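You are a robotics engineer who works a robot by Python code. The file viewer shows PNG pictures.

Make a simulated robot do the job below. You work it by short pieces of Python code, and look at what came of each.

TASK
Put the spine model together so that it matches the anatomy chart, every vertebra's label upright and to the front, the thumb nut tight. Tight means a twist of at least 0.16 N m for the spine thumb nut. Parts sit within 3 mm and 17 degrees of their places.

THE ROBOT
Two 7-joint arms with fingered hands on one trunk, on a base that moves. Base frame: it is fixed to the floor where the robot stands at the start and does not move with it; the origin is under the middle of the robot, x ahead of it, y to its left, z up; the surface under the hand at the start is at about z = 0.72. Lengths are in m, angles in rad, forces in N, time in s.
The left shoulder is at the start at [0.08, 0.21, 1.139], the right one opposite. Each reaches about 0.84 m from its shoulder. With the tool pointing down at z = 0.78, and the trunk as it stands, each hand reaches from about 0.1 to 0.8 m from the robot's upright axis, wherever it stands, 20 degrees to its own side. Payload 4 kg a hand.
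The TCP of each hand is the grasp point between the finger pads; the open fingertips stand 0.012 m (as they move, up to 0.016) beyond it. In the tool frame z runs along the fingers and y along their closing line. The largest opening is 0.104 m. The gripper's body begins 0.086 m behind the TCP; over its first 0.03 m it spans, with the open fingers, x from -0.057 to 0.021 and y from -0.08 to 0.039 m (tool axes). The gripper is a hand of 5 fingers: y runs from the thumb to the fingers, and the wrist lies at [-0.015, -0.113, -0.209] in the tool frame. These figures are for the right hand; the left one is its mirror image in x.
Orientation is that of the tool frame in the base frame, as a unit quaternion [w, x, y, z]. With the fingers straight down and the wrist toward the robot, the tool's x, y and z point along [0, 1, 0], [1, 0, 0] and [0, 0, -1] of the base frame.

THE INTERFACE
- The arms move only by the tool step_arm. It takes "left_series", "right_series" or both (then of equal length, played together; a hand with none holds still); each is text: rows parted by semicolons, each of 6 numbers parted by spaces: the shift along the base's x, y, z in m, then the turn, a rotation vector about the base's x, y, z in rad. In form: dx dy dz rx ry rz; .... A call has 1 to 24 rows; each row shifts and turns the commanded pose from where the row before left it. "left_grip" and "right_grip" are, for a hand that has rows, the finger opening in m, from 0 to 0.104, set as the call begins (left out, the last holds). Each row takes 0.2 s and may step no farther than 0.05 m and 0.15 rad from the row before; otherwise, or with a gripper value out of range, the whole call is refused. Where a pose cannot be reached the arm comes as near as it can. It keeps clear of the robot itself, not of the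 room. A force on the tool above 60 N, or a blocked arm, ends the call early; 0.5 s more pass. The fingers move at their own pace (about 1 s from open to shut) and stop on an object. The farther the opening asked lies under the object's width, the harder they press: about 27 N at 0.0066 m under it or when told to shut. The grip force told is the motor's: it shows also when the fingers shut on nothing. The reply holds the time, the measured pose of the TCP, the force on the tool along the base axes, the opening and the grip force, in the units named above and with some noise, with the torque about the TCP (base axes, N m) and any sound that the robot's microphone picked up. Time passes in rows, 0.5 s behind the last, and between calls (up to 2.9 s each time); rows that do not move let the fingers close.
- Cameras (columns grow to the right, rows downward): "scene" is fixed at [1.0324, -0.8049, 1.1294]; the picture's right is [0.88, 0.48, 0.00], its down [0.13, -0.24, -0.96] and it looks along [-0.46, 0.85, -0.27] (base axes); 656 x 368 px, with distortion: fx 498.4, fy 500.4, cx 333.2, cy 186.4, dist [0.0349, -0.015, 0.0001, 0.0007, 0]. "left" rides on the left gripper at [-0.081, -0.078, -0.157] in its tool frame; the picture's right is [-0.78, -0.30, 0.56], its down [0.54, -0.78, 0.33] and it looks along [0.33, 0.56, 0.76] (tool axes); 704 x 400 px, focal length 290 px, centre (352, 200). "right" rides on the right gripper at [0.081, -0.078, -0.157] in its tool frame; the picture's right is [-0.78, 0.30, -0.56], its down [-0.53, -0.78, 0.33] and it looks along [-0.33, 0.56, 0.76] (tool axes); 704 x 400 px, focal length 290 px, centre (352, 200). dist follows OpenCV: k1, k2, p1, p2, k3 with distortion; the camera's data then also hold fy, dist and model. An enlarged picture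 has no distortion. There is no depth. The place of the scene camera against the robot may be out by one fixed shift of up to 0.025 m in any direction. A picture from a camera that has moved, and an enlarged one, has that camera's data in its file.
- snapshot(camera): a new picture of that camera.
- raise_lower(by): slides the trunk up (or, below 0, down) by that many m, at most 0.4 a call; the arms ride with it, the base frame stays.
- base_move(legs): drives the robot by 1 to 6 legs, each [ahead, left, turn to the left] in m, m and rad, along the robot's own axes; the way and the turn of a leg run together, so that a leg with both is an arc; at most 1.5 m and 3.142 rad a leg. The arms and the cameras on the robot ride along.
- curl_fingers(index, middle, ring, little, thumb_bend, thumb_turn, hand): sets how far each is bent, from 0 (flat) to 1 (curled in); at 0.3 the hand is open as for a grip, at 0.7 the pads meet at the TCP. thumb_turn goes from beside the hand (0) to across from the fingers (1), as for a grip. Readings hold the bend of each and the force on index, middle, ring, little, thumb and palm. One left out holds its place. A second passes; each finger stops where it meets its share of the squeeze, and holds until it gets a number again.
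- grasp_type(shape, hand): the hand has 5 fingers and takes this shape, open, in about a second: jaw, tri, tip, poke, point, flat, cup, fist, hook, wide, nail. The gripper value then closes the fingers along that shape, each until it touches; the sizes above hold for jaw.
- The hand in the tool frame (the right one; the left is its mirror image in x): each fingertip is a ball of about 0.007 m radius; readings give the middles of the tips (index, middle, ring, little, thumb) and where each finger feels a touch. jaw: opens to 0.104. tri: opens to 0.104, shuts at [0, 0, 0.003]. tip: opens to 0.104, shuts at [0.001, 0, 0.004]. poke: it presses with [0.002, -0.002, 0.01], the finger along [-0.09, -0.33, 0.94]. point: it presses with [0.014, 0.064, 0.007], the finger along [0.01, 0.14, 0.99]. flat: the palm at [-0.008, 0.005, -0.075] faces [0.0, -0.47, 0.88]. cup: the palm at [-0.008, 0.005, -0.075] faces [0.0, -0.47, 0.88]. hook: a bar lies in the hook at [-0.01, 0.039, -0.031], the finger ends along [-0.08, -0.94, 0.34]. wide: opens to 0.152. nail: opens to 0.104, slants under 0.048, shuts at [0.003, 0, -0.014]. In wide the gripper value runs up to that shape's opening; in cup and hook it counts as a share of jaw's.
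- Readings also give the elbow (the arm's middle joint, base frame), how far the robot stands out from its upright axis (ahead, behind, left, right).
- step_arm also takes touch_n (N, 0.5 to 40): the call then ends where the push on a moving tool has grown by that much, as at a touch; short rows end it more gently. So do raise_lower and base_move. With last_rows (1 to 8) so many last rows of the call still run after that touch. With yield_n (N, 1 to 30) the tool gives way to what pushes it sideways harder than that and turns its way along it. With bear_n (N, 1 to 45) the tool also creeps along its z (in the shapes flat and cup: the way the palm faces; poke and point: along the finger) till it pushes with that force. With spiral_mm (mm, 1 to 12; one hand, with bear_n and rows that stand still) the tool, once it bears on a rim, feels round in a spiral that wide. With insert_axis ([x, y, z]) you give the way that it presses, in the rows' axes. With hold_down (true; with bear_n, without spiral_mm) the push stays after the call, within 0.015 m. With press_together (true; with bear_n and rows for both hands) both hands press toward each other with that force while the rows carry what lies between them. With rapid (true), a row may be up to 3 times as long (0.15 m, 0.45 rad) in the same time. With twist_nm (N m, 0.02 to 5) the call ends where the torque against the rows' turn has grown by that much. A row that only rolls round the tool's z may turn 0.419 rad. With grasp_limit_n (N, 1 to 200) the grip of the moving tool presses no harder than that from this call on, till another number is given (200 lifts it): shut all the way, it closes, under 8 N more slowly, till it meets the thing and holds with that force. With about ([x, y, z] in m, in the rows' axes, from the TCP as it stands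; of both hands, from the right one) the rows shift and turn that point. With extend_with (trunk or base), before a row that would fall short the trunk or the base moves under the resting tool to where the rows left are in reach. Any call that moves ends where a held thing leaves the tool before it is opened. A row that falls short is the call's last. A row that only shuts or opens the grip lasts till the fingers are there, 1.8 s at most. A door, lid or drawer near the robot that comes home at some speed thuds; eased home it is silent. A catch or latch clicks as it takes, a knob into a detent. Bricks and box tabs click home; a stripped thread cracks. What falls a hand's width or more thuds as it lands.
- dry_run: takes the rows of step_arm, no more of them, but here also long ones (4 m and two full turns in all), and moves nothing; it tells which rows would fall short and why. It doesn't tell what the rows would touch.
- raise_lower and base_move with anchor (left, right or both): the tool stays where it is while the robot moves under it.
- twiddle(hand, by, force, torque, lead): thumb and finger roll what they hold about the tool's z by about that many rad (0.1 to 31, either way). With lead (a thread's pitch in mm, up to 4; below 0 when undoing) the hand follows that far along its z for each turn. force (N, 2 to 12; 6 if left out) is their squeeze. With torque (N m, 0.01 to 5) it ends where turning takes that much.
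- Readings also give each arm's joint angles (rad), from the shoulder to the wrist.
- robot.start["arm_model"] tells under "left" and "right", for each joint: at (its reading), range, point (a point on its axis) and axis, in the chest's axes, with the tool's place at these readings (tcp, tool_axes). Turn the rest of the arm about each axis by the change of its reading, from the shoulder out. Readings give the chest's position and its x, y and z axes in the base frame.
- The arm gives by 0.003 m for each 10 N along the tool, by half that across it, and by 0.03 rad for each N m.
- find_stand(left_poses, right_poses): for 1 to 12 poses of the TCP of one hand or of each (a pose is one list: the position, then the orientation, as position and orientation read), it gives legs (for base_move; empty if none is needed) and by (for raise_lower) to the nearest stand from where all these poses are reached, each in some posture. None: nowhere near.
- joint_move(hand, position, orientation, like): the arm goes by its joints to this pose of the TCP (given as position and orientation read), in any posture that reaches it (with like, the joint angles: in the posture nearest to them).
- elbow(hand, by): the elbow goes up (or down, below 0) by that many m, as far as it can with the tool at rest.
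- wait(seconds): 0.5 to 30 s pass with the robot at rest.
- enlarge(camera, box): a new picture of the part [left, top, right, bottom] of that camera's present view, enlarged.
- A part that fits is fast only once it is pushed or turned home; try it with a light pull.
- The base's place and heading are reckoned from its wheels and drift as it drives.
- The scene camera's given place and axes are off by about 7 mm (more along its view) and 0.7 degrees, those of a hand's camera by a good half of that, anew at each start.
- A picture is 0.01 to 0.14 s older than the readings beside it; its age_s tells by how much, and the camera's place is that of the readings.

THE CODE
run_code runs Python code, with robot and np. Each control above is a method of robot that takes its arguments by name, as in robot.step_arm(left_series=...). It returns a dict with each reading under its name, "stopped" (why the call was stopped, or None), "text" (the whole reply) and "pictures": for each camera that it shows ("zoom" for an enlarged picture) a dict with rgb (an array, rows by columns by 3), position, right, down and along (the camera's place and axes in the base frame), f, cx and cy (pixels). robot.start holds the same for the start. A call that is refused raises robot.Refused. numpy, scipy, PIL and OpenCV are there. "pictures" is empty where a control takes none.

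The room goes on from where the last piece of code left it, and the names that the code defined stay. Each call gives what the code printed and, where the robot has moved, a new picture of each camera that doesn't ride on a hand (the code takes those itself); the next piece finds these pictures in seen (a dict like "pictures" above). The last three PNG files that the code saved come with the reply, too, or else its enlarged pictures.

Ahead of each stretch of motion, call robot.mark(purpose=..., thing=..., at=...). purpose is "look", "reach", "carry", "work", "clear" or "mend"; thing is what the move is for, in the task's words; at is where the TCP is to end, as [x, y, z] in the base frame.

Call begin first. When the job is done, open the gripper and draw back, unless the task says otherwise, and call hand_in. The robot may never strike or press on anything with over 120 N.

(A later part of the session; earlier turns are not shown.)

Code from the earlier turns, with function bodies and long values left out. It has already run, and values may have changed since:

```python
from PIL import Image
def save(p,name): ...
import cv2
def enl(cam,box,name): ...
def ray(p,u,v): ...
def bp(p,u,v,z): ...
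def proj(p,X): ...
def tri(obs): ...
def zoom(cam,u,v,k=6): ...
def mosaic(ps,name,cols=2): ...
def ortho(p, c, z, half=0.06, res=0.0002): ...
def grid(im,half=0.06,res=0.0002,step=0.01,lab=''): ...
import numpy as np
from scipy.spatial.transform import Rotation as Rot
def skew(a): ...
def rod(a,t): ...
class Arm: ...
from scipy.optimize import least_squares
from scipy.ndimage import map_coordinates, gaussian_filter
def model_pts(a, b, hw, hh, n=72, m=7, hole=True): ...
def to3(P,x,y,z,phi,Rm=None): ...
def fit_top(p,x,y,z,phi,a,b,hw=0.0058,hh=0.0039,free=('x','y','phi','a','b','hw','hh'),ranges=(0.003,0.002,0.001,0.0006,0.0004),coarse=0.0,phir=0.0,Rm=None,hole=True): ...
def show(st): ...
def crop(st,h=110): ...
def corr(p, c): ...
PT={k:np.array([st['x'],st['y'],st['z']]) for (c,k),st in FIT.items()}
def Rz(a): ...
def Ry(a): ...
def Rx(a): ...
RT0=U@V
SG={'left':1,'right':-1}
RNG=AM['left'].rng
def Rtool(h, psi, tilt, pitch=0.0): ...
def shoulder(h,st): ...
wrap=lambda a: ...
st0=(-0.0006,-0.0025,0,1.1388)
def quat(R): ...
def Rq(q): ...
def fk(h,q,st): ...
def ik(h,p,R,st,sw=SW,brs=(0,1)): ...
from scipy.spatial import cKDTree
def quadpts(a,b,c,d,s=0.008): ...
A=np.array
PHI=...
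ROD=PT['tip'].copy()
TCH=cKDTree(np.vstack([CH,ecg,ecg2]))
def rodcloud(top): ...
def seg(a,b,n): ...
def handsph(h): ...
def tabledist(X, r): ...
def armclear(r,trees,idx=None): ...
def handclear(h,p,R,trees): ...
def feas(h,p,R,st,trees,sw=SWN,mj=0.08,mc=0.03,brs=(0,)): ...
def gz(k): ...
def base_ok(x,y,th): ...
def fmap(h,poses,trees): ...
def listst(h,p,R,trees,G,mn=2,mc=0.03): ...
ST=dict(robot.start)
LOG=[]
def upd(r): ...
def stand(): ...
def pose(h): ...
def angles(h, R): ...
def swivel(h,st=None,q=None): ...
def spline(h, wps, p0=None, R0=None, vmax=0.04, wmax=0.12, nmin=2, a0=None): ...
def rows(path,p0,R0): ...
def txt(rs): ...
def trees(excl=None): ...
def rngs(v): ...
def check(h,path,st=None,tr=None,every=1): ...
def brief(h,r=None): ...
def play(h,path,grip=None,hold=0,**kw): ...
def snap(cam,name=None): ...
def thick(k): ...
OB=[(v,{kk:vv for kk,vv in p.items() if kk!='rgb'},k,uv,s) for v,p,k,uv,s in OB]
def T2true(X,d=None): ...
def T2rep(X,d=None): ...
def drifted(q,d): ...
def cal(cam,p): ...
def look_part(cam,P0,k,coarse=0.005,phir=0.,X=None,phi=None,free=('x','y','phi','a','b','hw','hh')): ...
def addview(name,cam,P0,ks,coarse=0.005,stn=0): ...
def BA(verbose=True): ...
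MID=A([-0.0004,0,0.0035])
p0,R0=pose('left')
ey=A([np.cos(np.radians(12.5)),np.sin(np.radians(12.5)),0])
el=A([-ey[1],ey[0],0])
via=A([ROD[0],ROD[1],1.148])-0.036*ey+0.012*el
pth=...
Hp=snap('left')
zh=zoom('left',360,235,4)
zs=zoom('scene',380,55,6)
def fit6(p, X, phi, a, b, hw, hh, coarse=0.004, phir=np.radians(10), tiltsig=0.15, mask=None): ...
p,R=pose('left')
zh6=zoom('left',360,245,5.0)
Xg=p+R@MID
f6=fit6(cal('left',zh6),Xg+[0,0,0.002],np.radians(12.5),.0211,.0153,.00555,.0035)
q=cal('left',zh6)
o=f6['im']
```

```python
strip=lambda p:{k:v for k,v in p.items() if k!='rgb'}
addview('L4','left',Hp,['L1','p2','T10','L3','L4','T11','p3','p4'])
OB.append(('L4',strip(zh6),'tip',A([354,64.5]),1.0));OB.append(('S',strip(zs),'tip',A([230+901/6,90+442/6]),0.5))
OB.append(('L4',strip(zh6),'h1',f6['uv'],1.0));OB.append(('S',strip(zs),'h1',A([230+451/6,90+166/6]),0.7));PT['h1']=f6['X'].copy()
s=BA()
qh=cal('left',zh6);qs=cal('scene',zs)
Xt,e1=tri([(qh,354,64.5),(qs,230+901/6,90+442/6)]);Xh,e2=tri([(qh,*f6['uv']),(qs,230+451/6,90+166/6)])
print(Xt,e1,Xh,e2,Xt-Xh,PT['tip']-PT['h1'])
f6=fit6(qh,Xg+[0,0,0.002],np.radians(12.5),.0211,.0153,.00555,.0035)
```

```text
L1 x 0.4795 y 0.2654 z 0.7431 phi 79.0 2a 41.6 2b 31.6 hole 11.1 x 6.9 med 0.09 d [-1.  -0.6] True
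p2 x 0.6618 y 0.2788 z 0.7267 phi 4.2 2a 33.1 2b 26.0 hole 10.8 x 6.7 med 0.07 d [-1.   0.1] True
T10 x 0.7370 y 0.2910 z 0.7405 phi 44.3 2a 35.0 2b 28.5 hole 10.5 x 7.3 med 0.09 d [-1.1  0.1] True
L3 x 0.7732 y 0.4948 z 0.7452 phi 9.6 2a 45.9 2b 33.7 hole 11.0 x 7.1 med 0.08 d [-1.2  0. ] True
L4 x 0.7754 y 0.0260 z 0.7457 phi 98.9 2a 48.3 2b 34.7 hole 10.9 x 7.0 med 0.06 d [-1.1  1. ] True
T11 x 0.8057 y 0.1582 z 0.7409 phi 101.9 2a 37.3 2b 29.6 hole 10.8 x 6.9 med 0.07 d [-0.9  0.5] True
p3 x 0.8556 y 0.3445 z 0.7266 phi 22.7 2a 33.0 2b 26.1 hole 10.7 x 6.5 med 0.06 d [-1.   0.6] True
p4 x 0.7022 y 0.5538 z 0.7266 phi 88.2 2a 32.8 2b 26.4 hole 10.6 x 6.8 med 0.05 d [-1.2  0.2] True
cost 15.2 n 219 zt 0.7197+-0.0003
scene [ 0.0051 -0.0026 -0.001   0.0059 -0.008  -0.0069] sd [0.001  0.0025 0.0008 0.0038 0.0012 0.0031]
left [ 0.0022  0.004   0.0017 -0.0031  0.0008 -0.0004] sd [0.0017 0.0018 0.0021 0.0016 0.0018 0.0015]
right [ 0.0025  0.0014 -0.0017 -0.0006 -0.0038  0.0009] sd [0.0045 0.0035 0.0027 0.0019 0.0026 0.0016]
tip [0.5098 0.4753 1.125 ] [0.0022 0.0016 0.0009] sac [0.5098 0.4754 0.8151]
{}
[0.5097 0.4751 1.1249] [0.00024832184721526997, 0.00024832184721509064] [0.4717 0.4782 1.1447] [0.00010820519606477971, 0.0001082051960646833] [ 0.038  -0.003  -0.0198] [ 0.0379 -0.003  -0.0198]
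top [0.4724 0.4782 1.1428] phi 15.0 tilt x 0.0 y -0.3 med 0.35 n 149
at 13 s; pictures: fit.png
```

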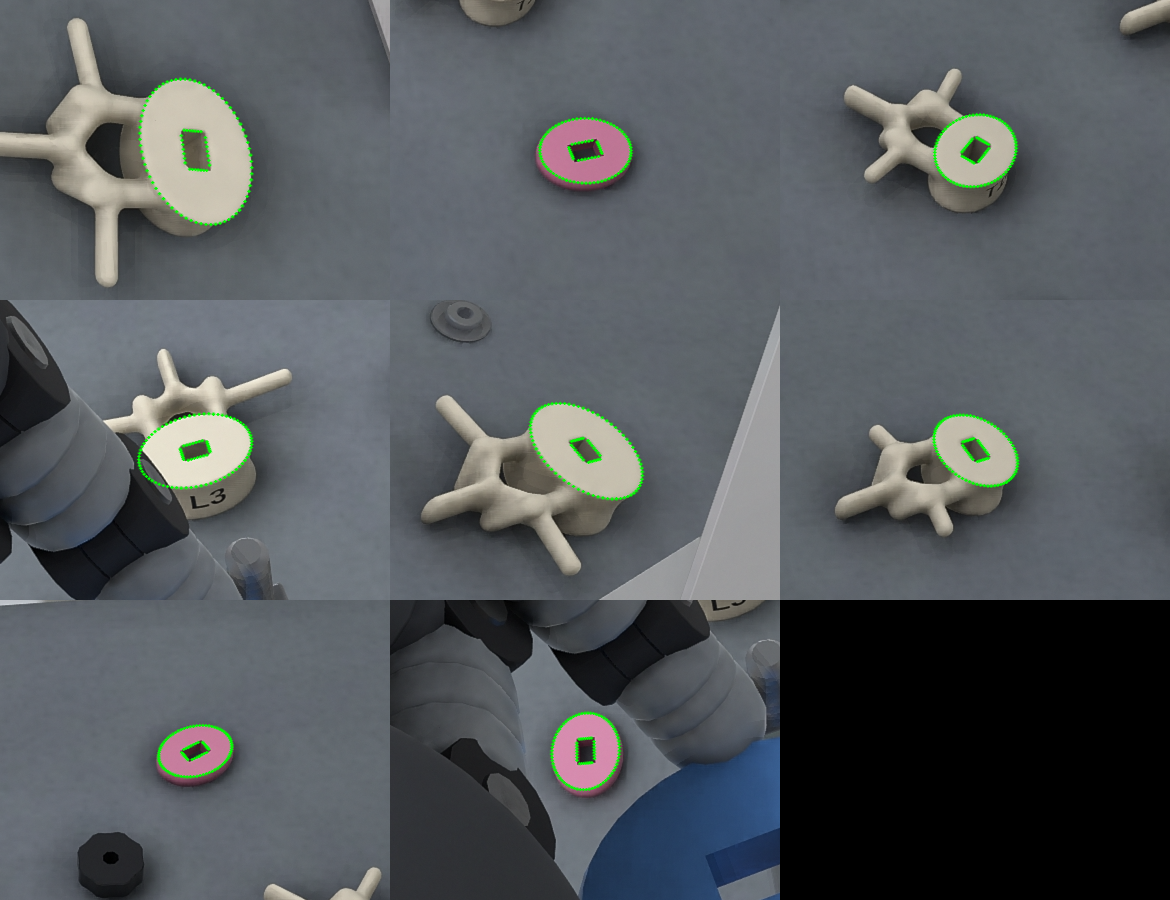

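```python
p0,R0=pose('left');d=Xt-Xh
dR=Rz(np.radians(-2.5));R1=dR@R0;off=R0.T@(Xh-p0)
tg=Xt+[0,0,0.013]-R1@off
pth=[(p0+(tg-p0)*[a,a,b],Rz(np.radians(-2.5*a))@R0) for a,b in ((.3,.05),(.75,.35),(1,.8),(1,1))]
r=play('left',pth,hold=1);p,R=pose('left');print('err',(p-tg)*1e3)
zs=zoom('scene',385,55,6);zh6=zoom('left',360,255,5.0)
Image.fromarray(cv2.resize(np.asarray(zs['rgb'])[90:230,250:450],None,fx=6,fy=6,interpolation=cv2.INTER_CUBIC)).save('m2.png')
f6=fit6(cal('left',zh6),p+R@off,np.radians(12.5),.0209,.01515,.0055,.00347);Image.fromarray(f6['im']).save('m1.png')
```

```text
left t 14.3 p [0.5082 0.4766 1.1409] ang [10.3 29.   0.9] F [-1.6, 0.1, -0.9] w 0.0259 gf 4.0 sw 30 q [1.138, 1.473, -0.492, 1.063, 1.346, -1.775, 0.164] zc 1.1403 stop None
err [0.2769 0.7451 1.4967]
top [0.5115 0.4746 1.1369] phi 11.5 tilt x -1.2 y -0.7 med 0.35 n 149
at 14 s; pictures: scene, m2.png, m1.png
```

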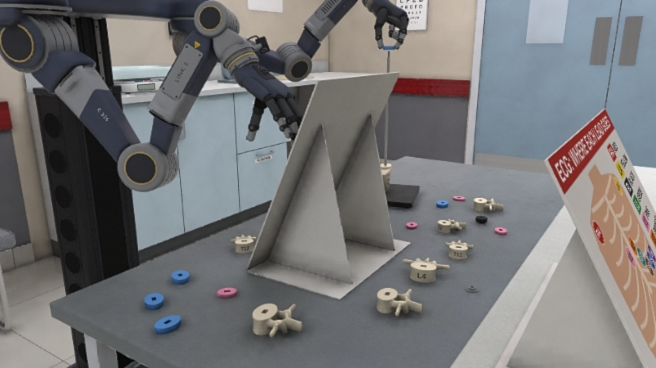

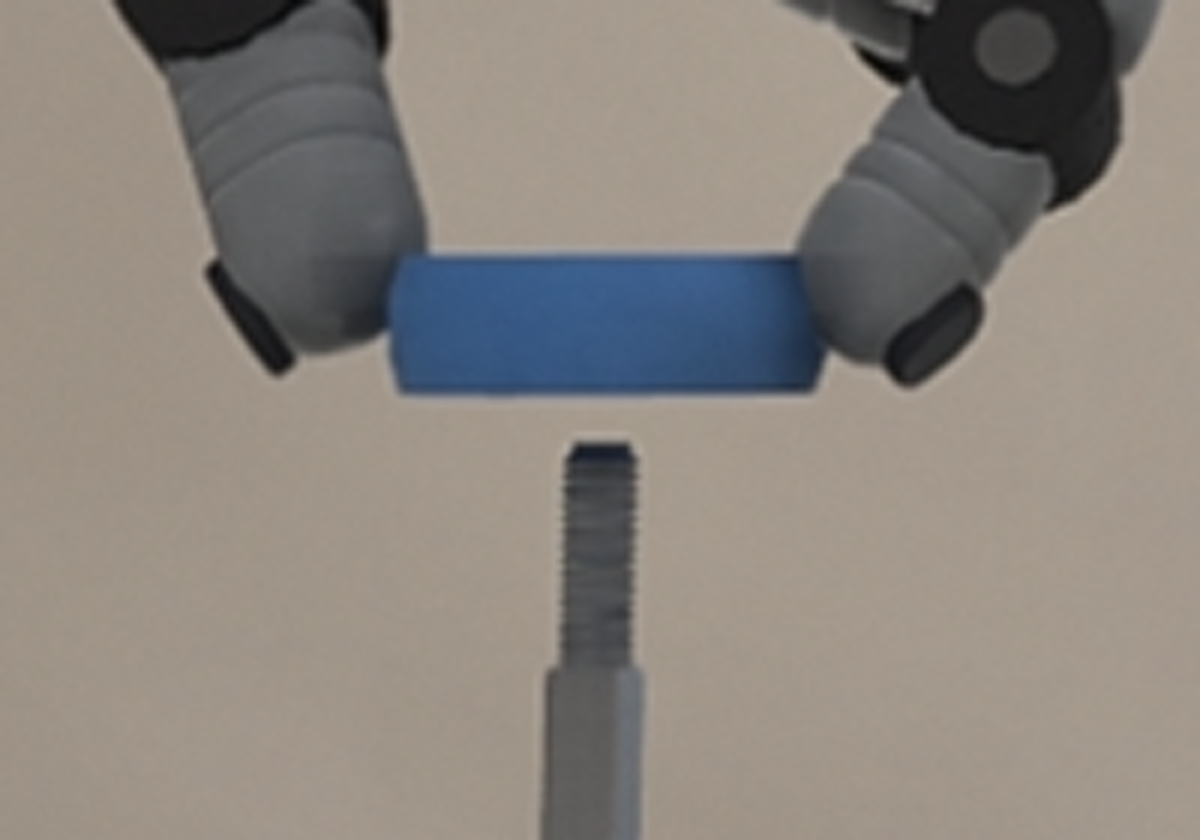

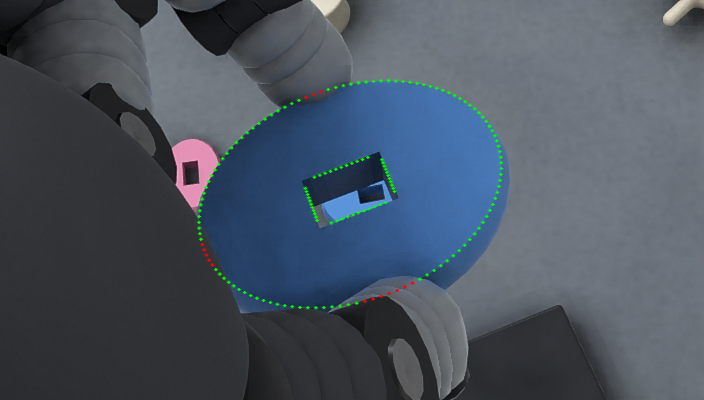

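```python
def rel(h,rs,grip=None,quiet=False,**kw):
    a={h+'_series':txt([np.r_[r,np.zeros(6-len(r))] for r in rs])}
    if grip is not None: a[h+'_grip']=grip
    r=upd(robot.step_arm(**a,**kw))
    if not quiet: brief(h)
    return r
r=rel('left',[[-.00035,-.0002,-.002]]+[[0,0,-.0035]]*4,touch_n=2.5)
zs=zoom('scene',385,55,6);zh6=zoom('left',360,255,6.0)
mosaic([cv2.resize(np.asarray(zs['rgb'])[110:240,250:450],None,fx=3,fy=3,interpolation=cv2.INTER_CUBIC),zh6],'m1.png')
```

```text
left t 15.8 p [0.5073 0.4769 1.1246] ang [ 9.8 29.1  1.1] F [0.0, 0.6, 0.3] w 0.0259 gf 4.5 sw 30 q [1.145, 1.429, -0.497, 1.089, 1.337, -1.765, 0.148] zc 1.1403 stop None
at 16 s; pictures: scene, m1.png
```

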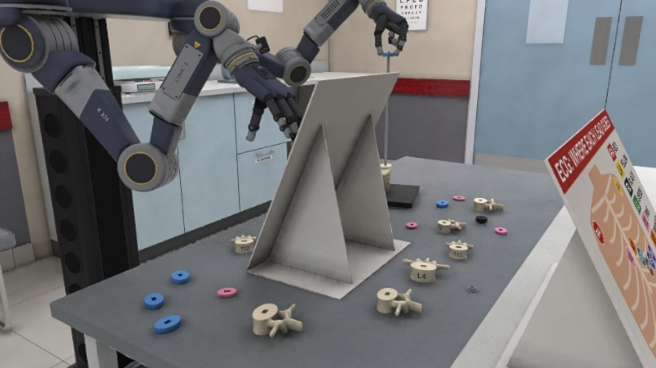

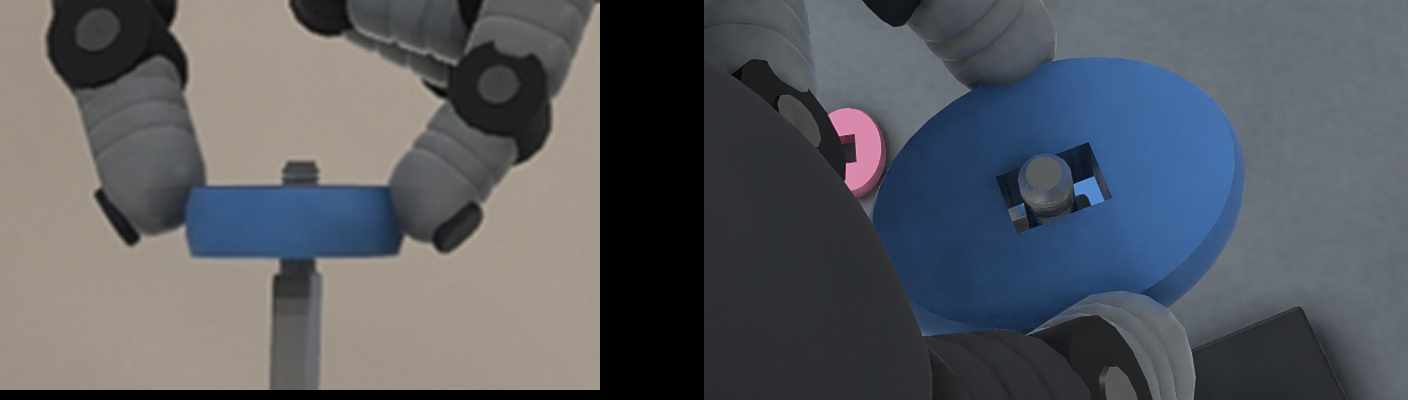

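```python
p,R=pose('left');qh=cal('left',zh6)
f6=fit6(qh,p+R@off,np.radians(12.5),.0209,.01515,.0055,.00347,tiltsig=0.01)
Xt2=bp(qh,340,173,f6['X'][2]+0.0036);d=Xt2-f6['X'];print(d*1e3,'AP',d@ey*1e3,'lat',d@el*1e3)
r=rel('left',[[d[0],d[1],-.001]]+[[0,0,-.004]]*4,touch_n=2.5)
zs=zoom('scene',385,55,6);zh6=zoom('left',360,255,6.0)
mosaic([cv2.resize(np.asarray(zs['rgb'])[130:260,250:450],None,fx=3,fy=3,interpolation=cv2.INTER_CUBIC),zh6],'m1.png')
```

```text
top [0.5103 0.4748 1.1207] phi 12.2 tilt x 0.1 y -0.2 med 0.34 n 151
[0.3469 0.7499 3.6   ] AP 0.500973999705977 lat 0.6570635849030881
left t 17.2 p [0.5079 0.477  1.1064] ang [ 9.8 29.1  1.1] F [0.7, -1.1, 0.2] w 0.0256 gf 3.8 sw 31 q [1.161, 1.401, -0.527, 1.107, 1.349, -1.738, 0.141] zc 1.1373 stop None
at 17 s; pictures: scene, m1.png
```

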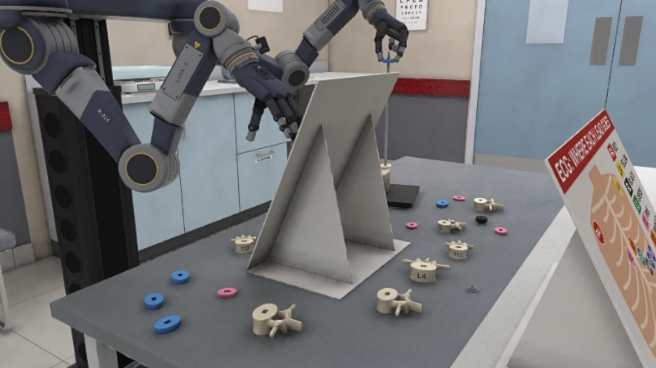

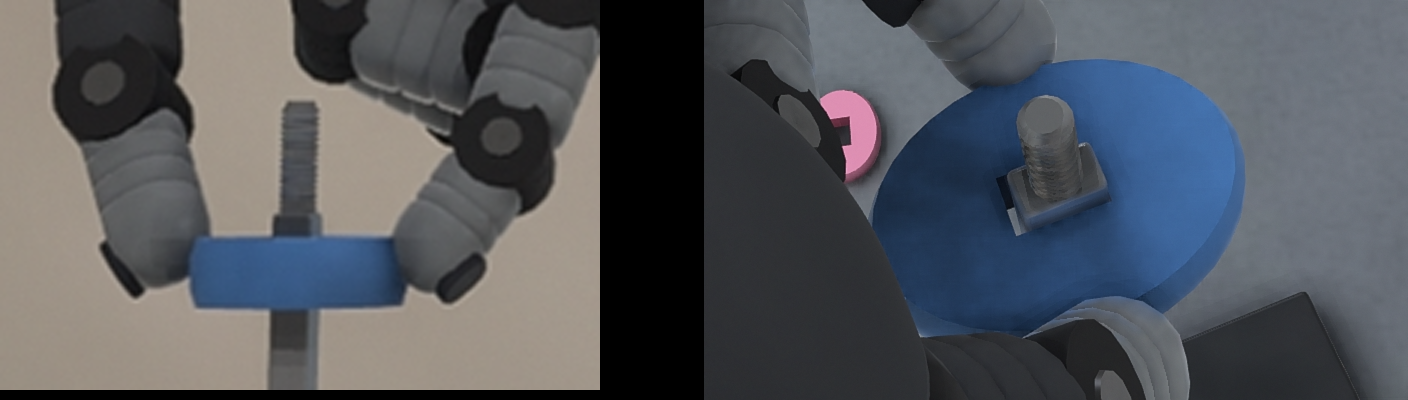

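```python
r=rel('left',[[0.0001,-.0004,-.015]]+[[0,0,-.02]]*4,touch_n=4)
zs=zoom('scene',375,65,3.5);zh6=zoom('left',360,235,3.0)
mosaic([zs,zh6],'m1.png');print(ST['left_finger forces'],ST.get('left_touch'))
```

```text
left t 21.5 p [0.5078 0.4771 1.0113] ang [ 9.8 29.1  1. ] F [-0.9, 0.0, 0.2] w 0.0247 gf 3.6 sw 31 q [1.203, 1.161, -0.586, 1.222, 1.271, -1.632, 0.052] zc 1.1393 stop None
[4.0, 0.0, 0.0, 0.0, 4.0, 0.1] [[-0.0001, 0.0161, 0.0042], None, None, None, [0.0003, -0.0164, 0.0039]]
at 22 s; pictures: scene, m1.png
```

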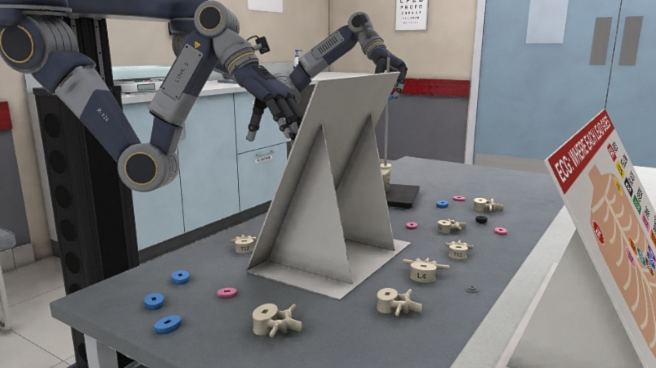

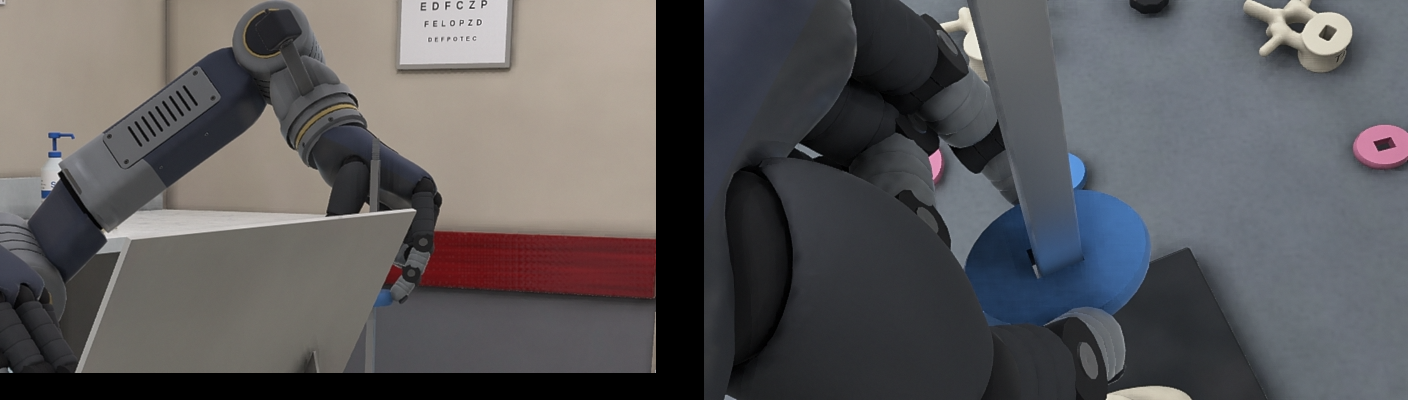

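```python
def profile(D,v=0.025):
    n=max(2,int(np.ceil(abs(D)/v+1.4)));w=np.ones(n)
    if n>=5: w[[0,-1]]=0.45;w[[1,-2]]=0.8
    elif n>=3: w[[0,-1]]=0.55
    return D*w/w.sum()
dz=profile(0.840-1.0113,0.02)
rs=[[0,0,z] for z in dz];rs[0][0]=.0001;rs[0][1]=-.0005
r=rel('left',rs)
zh6=zoom('left',360,235,3.0);print(ST['left_finger forces'],ST.get('left_touch'))
r=rel('left',[[0,0,-.004]]*2+[[0,0,-.002]]*4,touch_n=2.0)
mosaic([zh6,zoom('left',360,235,3.0),zoom('scene',385,160,6)],'m1.png');print(ST['left_finger forces'],ST.get('left_touch'))
```

```text
left t 23.9 p [0.5085 0.4762 0.8401] ang [ 9.8 29.1  1. ] F [1.1, 1.3, -0.2] w 0.0242 gf 3.7 sw 28 q [1.234, 0.831, -0.667, 1.155, 1.15, -1.393, -0.23] zc 1.1389 stop None
[4.0, 0.1, 0.1, 0.0, 4.0, 0.0] [[0.0002, 0.0153, 0.0037], None, None, None, [0.0007, -0.0157, 0.0044]]
left t 25.8 p [0.5098 0.476  0.8283] ang [ 9.8 29.1  1. ] F [0.1, -1.0, 0.9] w 0.0255 gf 5.3 sw 28 q [1.23, 0.813, -0.665, 1.133, 1.145, -1.372, -0.26] zc 1.1389 stop stopped in row 6 (left hand): the force on the tool changed by as much as was asked; the commanded pose now lies on the row's line, as far along as the tool got
[4.8, 0.0, 0.0, 0.0, 4.8, 0.0] [[-0.0002, 0.0162, 0.0038], None, None, None, [-0.0008, -0.0148, 0.0034]]
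at 26 s; pictures: scene, m1.png
```

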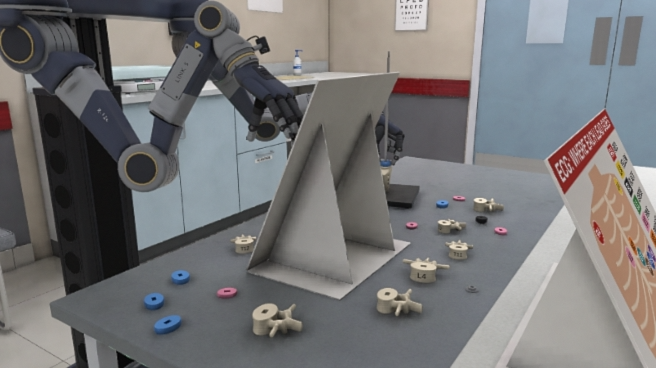

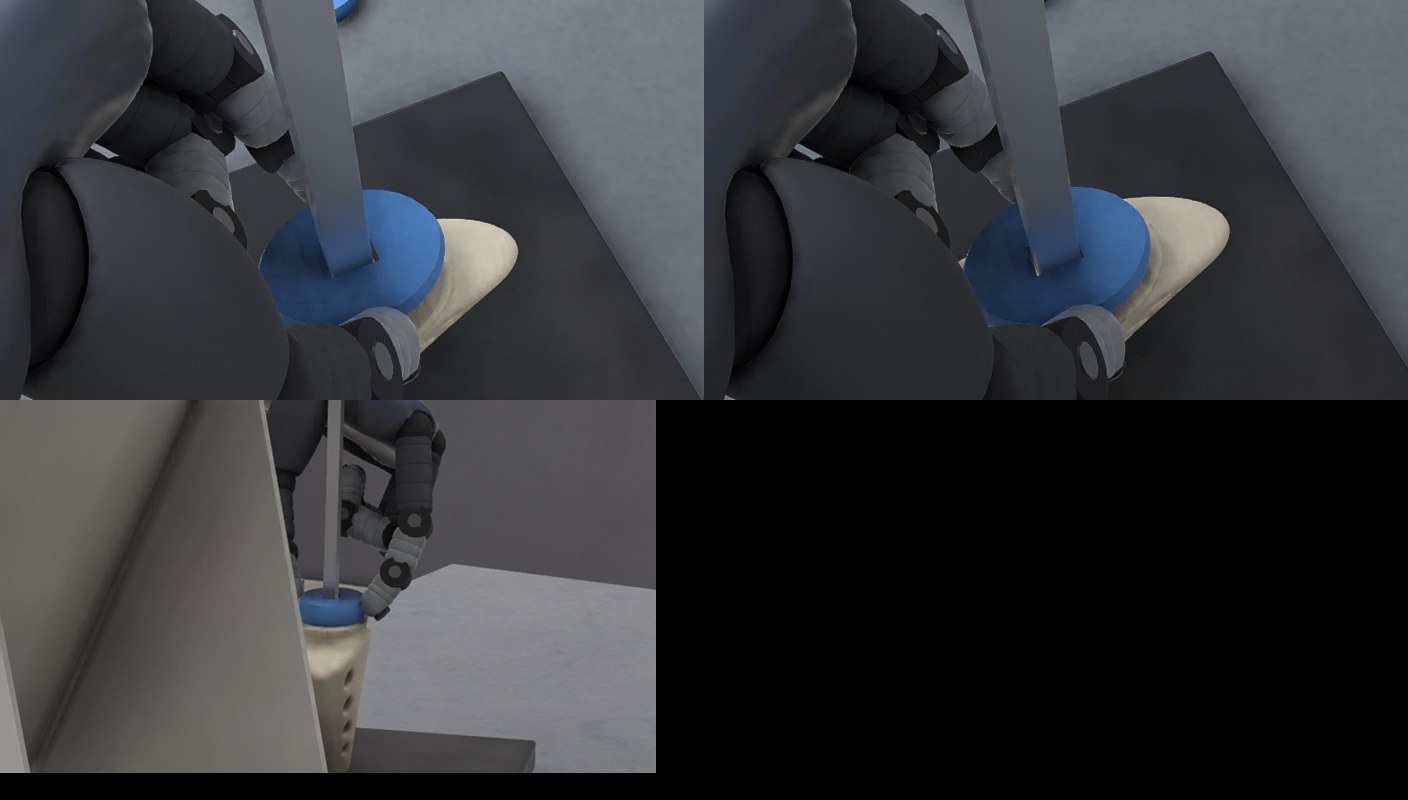

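```python
def fkJ(h,q,st):
    g=SG[h];S=shoulder(h,st);R=Rz(st[2]);ax=[];pt=[]
    z=A([0,0,g]);y=A([0,-1.,0])
    ax.append(R@z);pt.append(S);R=R@Rz(g*q[0]);ax.append(R@y);pt.append(S);R=R@Ry(-q[1]);ax.append(R@z);pt.append(S);R=R@Rz(g*q[2])
    E=S+R@[-0.02,0,-0.3];ax.append(R@y);pt.append(E);R=R@Ry(-q[3]);W=E+R@[0.02,0,-0.3]
    ax.append(R@z);pt.append(W);R=R@Rz(g*q[4]);ax.append(R@y);pt.append(W);R=R@Ry(-q[5]);ax.append(R@z);pt.append(W);R=R@Rz(g*q[6])@RT0
    p=W-R@A([g*0.015,-0.1135,-0.2093]);ax=A(ax)
    return p,R,np.vstack([np.cross(ax,p-A(pt)).T,ax.T]),E,W
def simulate(h,q,path,st,Wt=np.ones(7),sub=3,lim=True):
    q=A(q,float);out=[];p0,R0=fkJ(h,q,st)[:2]
    for p1,R1 in path:
        rv=Rot.from_matrix(R1@R0.T).as_rotvec()
        for a in np.arange(1,sub+1)/sub:
            pt=p0+(p1-p0)*a;Rt=Rot.from_rotvec(rv*a).as_matrix()@R0
            for it in range(4):
                p,R,J,E,W=fkJ(h,q,st);e=np.r_[pt-p,Rot.from_matrix(Rt@R.T).as_rotvec()];w=Wt.copy()
                for k in range(3):
                    dq=w*(J.T@np.linalg.solve((J*w)@J.T+1e-6*np.eye(6),e))
                    bad=((q+dq<RNG[:,0]+0.0)&(dq<0))|((q+dq>RNG[:,1]-0.0)&(dq>0))
                    if not lim or not bad.any(): break
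                    w[bad]=1e-6
                q=q+np.clip(dq,-.3,.3)
        p0,R0=p1,R1;p,R,J,E,W=fkJ(h,q,st);out.append((q.copy(),np.linalg.norm(p-p1)+0.2*Rot.from_matrix(R1@R.T).magnitude()))
    return out
seq=[robot.start]+LOG
for a,b in zip(seq[:-1],seq[1:]):
    qa,qb=A(a['left_joint angles']),A(b['left_joint angles'])
    if np.abs(qa-qb).max()<0.05: continue
    pa,Ra=fkJ('left',qa,st0)[:2];pb,Rb=fkJ('left',qb,st0)[:2]
    o=simulate('left',qa,[(pb,Rb)],st0,sub=12,lim=False)[-1][0]
    print('sw from %.1f real %.1f minnorm %.1f'%(swivel('left',st0,qa),swivel('left',st0,qb),swivel('left',st0,o)),qb,o.round(3))
```

```text
sw from 17.3 real 26.2 minnorm 15.2 [ 1.014  0.728 -0.723  1.768  0.738 -1.576  0.258] [ 0.819  0.645 -0.449  1.768  0.61  -1.669  0.142]
sw from 26.2 real 22.1 minnorm 22.2 [ 0.899  0.553 -0.709  1.344  0.738 -1.061  0.201] [ 0.901  0.554 -0.713  1.344  0.739 -1.06   0.202]
sw from 22.1 real 21.0 minnorm 21.5 [ 0.888  0.503 -0.702  1.244  0.764 -0.937  0.096] [ 0.895  0.506 -0.714  1.244  0.768 -0.934  0.1  ]
sw from 21.7 real 29.1 minnorm 21.1 [ 1.227  1.443 -0.468  1.187  1.381 -1.831  0.234] [ 1.155  1.412 -0.343  1.187  1.26  -1.906  0.214]
sw from 29.1 real 30.3 minnorm 30.9 [ 1.138  1.473 -0.492  1.063  1.346 -1.775  0.164] [ 1.143  1.476 -0.501  1.063  1.355 -1.77   0.165]
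sw from 31.4 real 30.7 minnorm 31.0 [ 1.203  1.161 -0.586  1.222  1.271 -1.632  0.052] [ 1.206  1.163 -0.592  1.222  1.276 -1.629  0.053]
sw from 30.7 real 28.1 minnorm 28.8 [ 1.234  0.831 -0.667  1.155  1.15  -1.393 -0.23 ] [ 1.241  0.835 -0.682  1.155  1.159 -1.387 -0.227]
at 26 s; pictures: none, as the robot has not moved
```

```python
def gpose(h,k,psi,tilt=29): return A([*PT[k][:2],gz(k)+0.003]),Rtool(h,psi,tilt)
def rpose(h,psi,z,tilt=29): return A([ROD[0],ROD[1],z]),Rtool(h,psi,tilt)
Tl=[TCH,cKDTree(rodcloud(0.82))]
def fr(h,pR,st,T=Tl,mj=0.15):
    f=feas(h,*pR,st,T,mj=mj,mc=0.025);return '%d..%d'%(f[0],f[-1]) if f else '-'
for k,psi in (('L5',-79),('L5',-70),('L5',-90),('b1',-121),('b2',-124),('b3',-98)): print(k,psi,handclear('right',*gpose('right',k,psi),Tl))
out=[]
for x in (0,.075,.15,.225):
  for y in np.arange(.3,.86,.05):
    for t in (-60,-45,-30,-15,0,15):
      for z in (1.14,1.25,1.35,1.45):
        st=(x,y,np.radians(t),z)
        if not base_ok(*st[:3]): continue
        a=feas('right',*rpose('right',-77.5,1.165),st,Tl,mj=0.15)
        if len(a)<4: continue
        out.append((x,round(y,2),t,z,'top %d..%d'%(a[0],a[-1]),'low',fr('right',rpose('right',-77.5,.85),st),'low(z-.2)',fr('right',rpose('right',-77.5,.85),(*st[:3],z-.2)),'L5',fr('right',gpose('right','L5',-79),(*st[:3],1.1)),'b1',fr('right',gpose('right','b1',-121),(*st[:3],1.1))))
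print(len(out))
for o in out:
    if o[3]<1.4 and o[2] in(-30,-15,0): print(*o)
```

```text
L5 -79 0.027714250090295538
L5 -70 0.029149552029518796
L5 -90 0.0003116549381384434
b1 -121 0.09465854822499518
b2 -124 0.10171000996135998
b3 -98 0.10560307723047288
267
0 0.3 0 1.35 top -30..120 low - low(z-.2) -30..90 L5 -30..120 b1 -30..80
0 0.35 -15 1.35 top -30..120 low - low(z-.2) -30..120 L5 -30..120 b1 -30..90
0 0.4 -30 1.25 top -30..120 low - low(z-.2) -30..120 L5 - b1 -30..120
0 0.4 -30 1.35 top -30..120 low - low(z-.2) -30..120 L5 - b1 -30..120
0 0.4 -15 1.35 top -30..120 low - low(z-.2) -30..100 L5 - b1 -30..100
0 0.45 -30 1.25 top -30..120 low -30..120 low(z-.2) -30..120 L5 - b1 -30..120
0 0.45 -30 1.35 top -30..120 low - low(z-.2) -30..120 L5 - b1 -30..120
0 0.45 -15 1.35 top -30..110 low -30..80 low(z-.2) -30..90 L5 - b1 -30..120
0 0.5 -30 1.25 top -30..120 low -30..110 low(z-.2) -30..120 L5 - b1 -30..120
0 0.5 -30 1.35 top -30..120 low - low(z-.2) -30..120 L5 - b1 -30..120
0 0.55 -30 1.25 top -30..110 low -30..100 low(z-.2) -30..120 L5 - b1 -30..120
0 0.55 -30 1.35 top -30..120 low -30..100 low(z-.2) -30..110 L5 - b1 -30..120
0 0.55 -15 1.35 top -30..110 low -30..70 low(z-.2) -30..90 L5 - b1 -30..120
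0 0.6 -30 1.25 top -30..110 low -30..100 low(z-.2) -30..120 L5 - b1 -
0 0.6 -30 1.35 top -30..120 low -30..100 low(z-.2) -30..110 L5 - b1 -
0 0.6 -15 1.35 top -30..110 low -30..70 low(z-.2) -30..90 L5 - b1 -30..120
0 0.65 -30 1.25 top -30..110 low -30..100 low(z-.2) -30..120 L5 - b1 -
0 0.65 -30 1.35 top -30..120 low -30..100 low(z-.2) -30..120 L5 - b1 -
0 0.65 -15 1.35 top -30..120 low -30..80 low(z-.2) -30..100 L5 - b1 -
0 0.7 -30 1.25 top -30..110 low -30..110 low(z-.2) -30..120 L5 - b1 -
0 0.7 -30 1.35 top -30..120 low -30..100 low(z-.2) -30..120 L5 - b1 -
0 0.7 -15 1.25 top -30..110 low -30..90 low(z-.2) -30..120 L5 - b1 -
0 0.7 -15 1.35 top -30..120 low -30..80 low(z-.2) -30..100 L5 - b1 -
0 0.7 0 1.35 top -30..110 low -30..80 low(z-.2) -30..90 L5 - b1 -
0 0.75 -30 1.25 top -30..110 low -30..110 low(z-.2) -30..120 L5 - b1 -
0 0.75 -30 1.35 top -30..120 low -30..110 low(z-.2) -30..120 L5 - b1 -
0 0.75 -15 1.25 top -30..110 low -30..100 low(z-.2) -30..120 L5 - b1 -
0 0.75 -15 1.35 top -30..120 low -30..90 low(z-.2) -30..110 L5 - b1 -
0 0.75 0 1.35 top -30..120 low -30..80 low(z-.2) -30..100 L5 - b1 -
0 0.8 -30 1.14 top -30..90 low -30..120 low(z-.2) -30..110 L5 - b1 -
0 0.8 -30 1.25 top -30..110 low -30..120 low(z-.2) -30..120 L5 - b1 -
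0 0.8 -30 1.35 top -30..120 low -30..110 low(z-.2) -30..120 L5 - b1 -
0 0.8 -15 1.25 top -30..110 low -30..110 low(z-.2) -30..120 L5 - b1 -
0 0.8 -15 1.35 top -30..120 low -30..100 low(z-.2) -30..120 L5 - b1 -
0 0.8 0 1.35 top -30..120 low -30..90 low(z-.2) -30..110 L5 - b1 -
0 0.85 -15 1.25 top -30..110 low -30..110 low(z-.2) -30..120 L5 - b1 -
0 0.85 -15 1.35 top -30..120 low -30..110 low(z-.2) -30..120 L5 - b1 -
0 0.85 0 1.25 top -30..100 low -30..110 low(z-.2) -30..120 L5 - b1 -
0 0.85 0 1.35 top -30..120 low -30..100 low(z-.2) -30..120 L5 - b1 -
0.075 0.3 -30 1.35 top -30..120 low - low(z-.2) - L5 -30..120 b1 -30..80
0.075 0.35 -30 1.35 top -30..120 low - low(z-.2) -30..110 L5 -30..120 b1 -30..90
0.075 0.6 -30 1.35 top -30..100 low -30..70 low(z-.2) -30..90 L5 - b1 -30..120
0.075 0.65 -30 1.35 top -30..110 low -30..70 low(z-.2) -30..90 L5 - b1 -
0.075 0.7 -30 1.25 top -30..110 low -30..90 low(z-.2) -30..120 L5 - b1 -
0.075 0.7 -30 1.35 top -30..120 low -30..80 low(z-.2) -30..100 L5 - b1 -
0.075 0.75 -30 1.25 top -30..110 low -30..100 low(z-.2) -30..120 L5 - b1 -
0.075 0.75 -30 1.35 top -30..120 low -30..90 low(z-.2) -30..110 L5 - b1 -
0.075 0.75 0 1.35 top -30..110 low 40..70 low(z-.2) -30..90 L5 - b1 -
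0.075 0.8 0 1.35 top -30..110 low 50..80 low(z-.2) -30..100 L5 - b1 -
0.075 0.85 0 1.35 top -30..120 low -30..90 low(z-.2) -30..110 L5 - b1 -
at 26 s; pictures: none, as the robot has not moved
```

```python
PHI['nut']=0;PHI['collar']=0
def Tz(z): return [TCH,cKDTree(rodcloud(z))]
tasks=[('L3a','left',gpose('left','L3',100),.90),('L3b','left',gpose('left','L3',-80),.90),('b4a','left',gpose('left','b4',-15),.86),('b4b','left',gpose('left','b4',-88),.92),
('rodL100','left',rpose('left',100,.93),.88),('rodL-77','left',rpose('left',-77.5,.97),.92),('rodL12','left',rpose('left',12.5,.97),.92),('rodR96','right',rpose('right',96,.96),.91),('rodR12','right',rpose('right',12.5,.97),.92),
('L1','left',gpose('left','L1',-11),.97),('T12','left',gpose('left','T12',42),1.0),('T11','left',gpose('left','T11',12),1.03),('T10','left',gpose('left','T10',-46),1.06),('T9','left',gpose('left','T9',73),1.09),
('p2a','left',gpose('left','p2',-30),1.0),('p2b','left',gpose('left','p2',-85),1.0),('p3','left',gpose('left','p3',23),1.06),('p4','left',gpose('left','p4',-2),1.06),('b3','right',gpose('right','b3',-98),.95),('p1','right',gpose('right','p1',-52),1.0),
('colL','left',gpose('left','collar',-50,0),1.1),('nutL','left',gpose('left','nut',-20,0),1.1)]
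TT={t[0]:Tz(t[3]) for t in tasks}
print(' '.join('%s %.3f'%(t[0],handclear(t[1],*t[2],TT[t[0]][:1] if t[0][:3]=='rod' else TT[t[0]])) for t in tasks))
print(' '*16+' '.join('%7s'%t[0] for t in tasks))
for x in (.1,.17,.24):
  for y in (.05,.15,.25,.35,.45,.55):
    for t in (-20,0,20):
        if not base_ok(x,y,np.radians(t)): continue
        row=[]
        for nm,h,pR,_ in tasks:
            best=[]
            for z in (1.05,1.15,1.25,1.35):
                f=feas(h,*pR,(x,y,np.radians(t),z),TT[nm],mj=0.15,mc=0.025)
                if len(f)>len(best): best=f
            row.append('%d:%d'%(best[0],best[-1]) if len(best)>1 else '-')
        print('%.2f %.2f %4d  '%(x,y,t),' '.join('%7s'%s for s in row))
del PHI['nut'],PHI['collar']
```

```text
-       - -10:120       -       -       - -30:110 -30:120 -30:120       -       -
0.10 0.35   20         -       - -30:110       - -30:120  10:110 -30:120   0:110 -30:120 -20:120       -       -       -  -10:10       -       -       - -30:110   -30:0   -30:0       -       -
0.10 0.45  -20         -       - -30:120  20:110 -30:120  20:120  40:120  20:110 -30:120  -10:90       -       -  50:110 -30:120       -       -       - -30:120 -30:120 -30:110       -  60:120
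0.10 0.45    0         -       - -30:120       - -30:120   0:110   0:120  10:110 -30:120 -20:120       -       -       - -30:-10       -       -       - -30:120 -30:120 -30:100       -       -
0.10 0.45   20         -       - -30:110       -   -30:0 -30:110 -30:120  20:120 -30:120 -30:120       -       -       -  -10:20       -       -       - -30:120  -30:10 -30:-10       -       -
0.10 0.55  -20         -       - -30:120 -30:110 100:120 -10:110  10:110  10:110 -30:120 -30:100       -       -  30:110       -       -       -       - -30:120       - -30:110       -  50:120
0.10 0.55    0         -       - -30:120       - -30:120 -30:110 -20:120  30:120 -30:120 -30:120       -       -       -       -       -       -       - -30:120       - -30:110       -       -
0.10 0.55   20         -       - -30:120       -       - -30:110 -30:120  40:120   40:70 -30:120       -       -       -       -       -       -       - -30:120       - -30:-20       -       -
0.17 0.05    0    -30:80       -  40:110       - -30:100  80:120   -10:0       - -30:120       -   0:110  10:120 -20:-10       -       -  -30:20   -30:0  30:110       -       -       - -30:-20
0.17 0.05   20   -30:120       -  40:110       -  -30:90  80:120 -30:110 -30:110 -30:120   0:120   0:120  10:120       -       -       -       - -30:-10       -       -       -       -       -
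0.17 0.15  -20    -30:40       -  30:100       -       -       -       -       - -30:120       -   0:120  -10:90 -30:-20       -       -   -30:0 -30:-10  40:100  -30:70  60:120  30:120 -30:-20
0.17 0.15    0    -30:30       -  10:100       - -30:120  60:120 -30:-10 -30:110 -30:120  80:110   0:120  -20:40       -   30:80       - -30:-20 -30:-20  10:110       -       -       -       -
0.17 0.15   20     -30:0       -  10:100       -  10:110  60:120 -10:120 -30:110 -30:120  10:120   10:60 -30:120       -   60:90       -       -       - -10:110       -       -       -       -
0.17 0.25  -20     -30:0       -   10:90  60:120       - 110:120       - -30:110 -30:120       -  -30:10  -30:10   80:90  10:100       -       -       -   10:90 -30:110  -30:80  10:120       -
0.17 0.25    0     -30:0       -  -30:90  70:120 110:120  40:120   40:60 -30:110 -20:120  30:100  -10:50  -30:10       -  40:110       -       -       - -10:110  -30:10 -30:-10       -       -
0.17 0.25   20   -30:-20       - -30:100       -   0:110  40:120 -30:120 -30:110   0:110  10:120   10:90  -30:20       -   0:110       -       -       - -30:110   -30:0 -30:-10       -       -
0.17 0.35  -20         -  40:110  -20:90  20:120 110:120  50:120       - -30:110 -30:120       -  -30:10 -30:-10  50:110  20:120       -  90:110  70:110 -20:120 -30:120 -30:120       -  60:120
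0.17 0.35    0         -       - -30:120  40:110 100:110  30:120  60:120 -20:110 -30:120   20:90       - -30:-10  60:110  70:120       -       -       - -30:110  -30:90 -30:120       -  70:120
0.17 0.35   20         -       - -30:110       - -10:120  20:110  10:120   0:110  10:120   0:120       -       -       -  90:120       -       -       - -30:110 -30:-10 -30:-10       -       -
0.17 0.45  -20         -  10:110 -30:110 -30:110 100:120  20:120       -   0:110 -30:120   10:60       -       -  40:120  60:120       -  40:110  50:120 -30:110 -30:120 -30:110       -  40:120
0.17 0.45    0         -       - -30:120  10:110 100:120  10:110  20:110  10:110  10:120  -20:90       -       -  40:110 100:120       -       -       - -30:120 -30:120  -30:30       -  50:120
0.17 0.45   20         -       - -30:120       - -20:120   0:110   0:120  20:120       - -10:120       -       -       -       -       -       -       - -30:120 -30:-10 -30:-20       -       -
0.17 0.55  -20         - -30:110 -30:120 -30:110 110:120 -10:120   10:90  30:120 -30:120  -30:90       -       -  20:120       -       -  30:110  40:120 -30:110 -30:120 -30:110       -  30:120
0.17 0.55    0         -       - -30:120 -30:110 100:120 -20:110   0:100  30:120  20:110 -30:120       -       -       -       -       -       -       - -30:120 -30:120 -30:100       -  50:120
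0.17 0.55   20         -       - -30:120       - -30:-20 -30:110 -20:120  40:120       - -30:120       -       -       -       -       -       -       - -30:120       -       -       -       -
0.24 0.05    0    -30:80       -  50:110       -       -  80:120       -       - -30:120       -  70:110  10:120 -30:-10       -       -  -30:20  -30:10  40:110       -       -  40:120 -30:-10
0.24 0.05   20    -30:70       -  30:110       - -30:100  80:120 -20:110 -30:110 -30:120  70:120  10:110  10:120 -30:-20       -       -       -   -30:0  30:110       -       -       - -30:-20
0.24 0.15  -20    -30:30       -  70:100       -       -       -       -       - -10:120       -  70:120 -10:110 -30:-10   20:80       -       -   -30:0       -  80:100       -  20:120 -20:-10
0.24 0.15    0    -30:30       -  30:110  90:100       -  60:120       - -30:110 -20:120       -  10:120  -30:50       -   20:80       - -30:-20 -30:-20  20:110       -       -  20:120       -
0.24 0.15   20    -30:20       -  20:110       - -20:120  60:120  30:110 -30:110 -10:110  40:110   20:30  -30:40       -   40:90       -       -       -   0:110       -       -       -       -
0.24 0.25  -20     -30:0       -       -  70:110       -       -       - -30:110 -10:120       -       - -30:100       -  10:110       -       -       -       -  -30:90  -30:90    0:10 100:110
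0.24 0.25    0   -30:-10  80:100   0:100  50:120       -  50:120       - -30:110   0:110       -   10:40   -30:0  60:100  20:110       -       -       -   0:110   -30:0 -30:-10       -  80:120
0.24 0.25   20   -30:-10       - -20:100  70:120 110:120  40:120  40:100 -30:110  10:100  20:100   30:60  -30:10       -  50:110       -       -       - -10:110 -30:-10 -30:-10       -       -
0.24 0.35  -20         -  20:120 110:120  20:120 100:120   50:60       - -30:110 -10:120       -   -30:0 -30:-20  40:110 -10:120       -  70:110  60:120       - -30:120 -30:120       -  50:110
0.24 0.35    0         -  30:110 -30:110   0:110 110:120  30:120       - -20:110   0:120       -       - -30:-20  50:120  70:120       -  50:110  60:120 -20:120  -30:20   -30:0       -  50:120
0.24 0.35   20         -       - -30:120  30:110 100:120  20:120  30:120 -10:110  20:100   10:90       - -30:-20  60:110  60:120       -       -       - -30:120 -30:-10 -20:-10       -  70:120
0.24 0.45  -20   100:120 -30:110  60:120   0:110 110:120  40:120       -  10:110   0:120   10:20       -       -  20:110  30:120       -  30:110  40:120 -30:100 -30:120 -30:110       -  30:120
0.24 0.45    0         -   0:110 -30:110 -30:110 110:120  10:120       -  10:120  20:120    0:60       -       -  40:120 100:120       -  40:110  40:120 -30:110 -30:120  -30:10       -  40:120
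0.24 0.45   20         -       - -30:120 -10:110 100:120   0:110  10:110  10:120       -  -10:90       -       -  40:110       -       -       -       - -30:120 -30:-20       -       -  50:120
0.24 0.55  -20         - -30:110  -30:90 -30:110 100:120  10:120 110:120  30:120  20:120  -20:40       -       -   0:120       -       -  10:100  30:120  60:120 -30:120 -30:110       -  20:120
0.24 0.55    0         - -30:110 -30:120 -30:110 110:120 -30:110   20:80  30:120       - -30:100       -       -   0:120       -       -       -  40:120 -30:120 -30:120  -30:40       -  20:120
0.24 0.55   20         -       - -30:120       - 100:120 -30:110   0:110  50:120       - -10:120       -       -       -       -       -       -       - -30:120       -       -       -  60:120
at 26 s; pictures: none, as the robot has not moved
```

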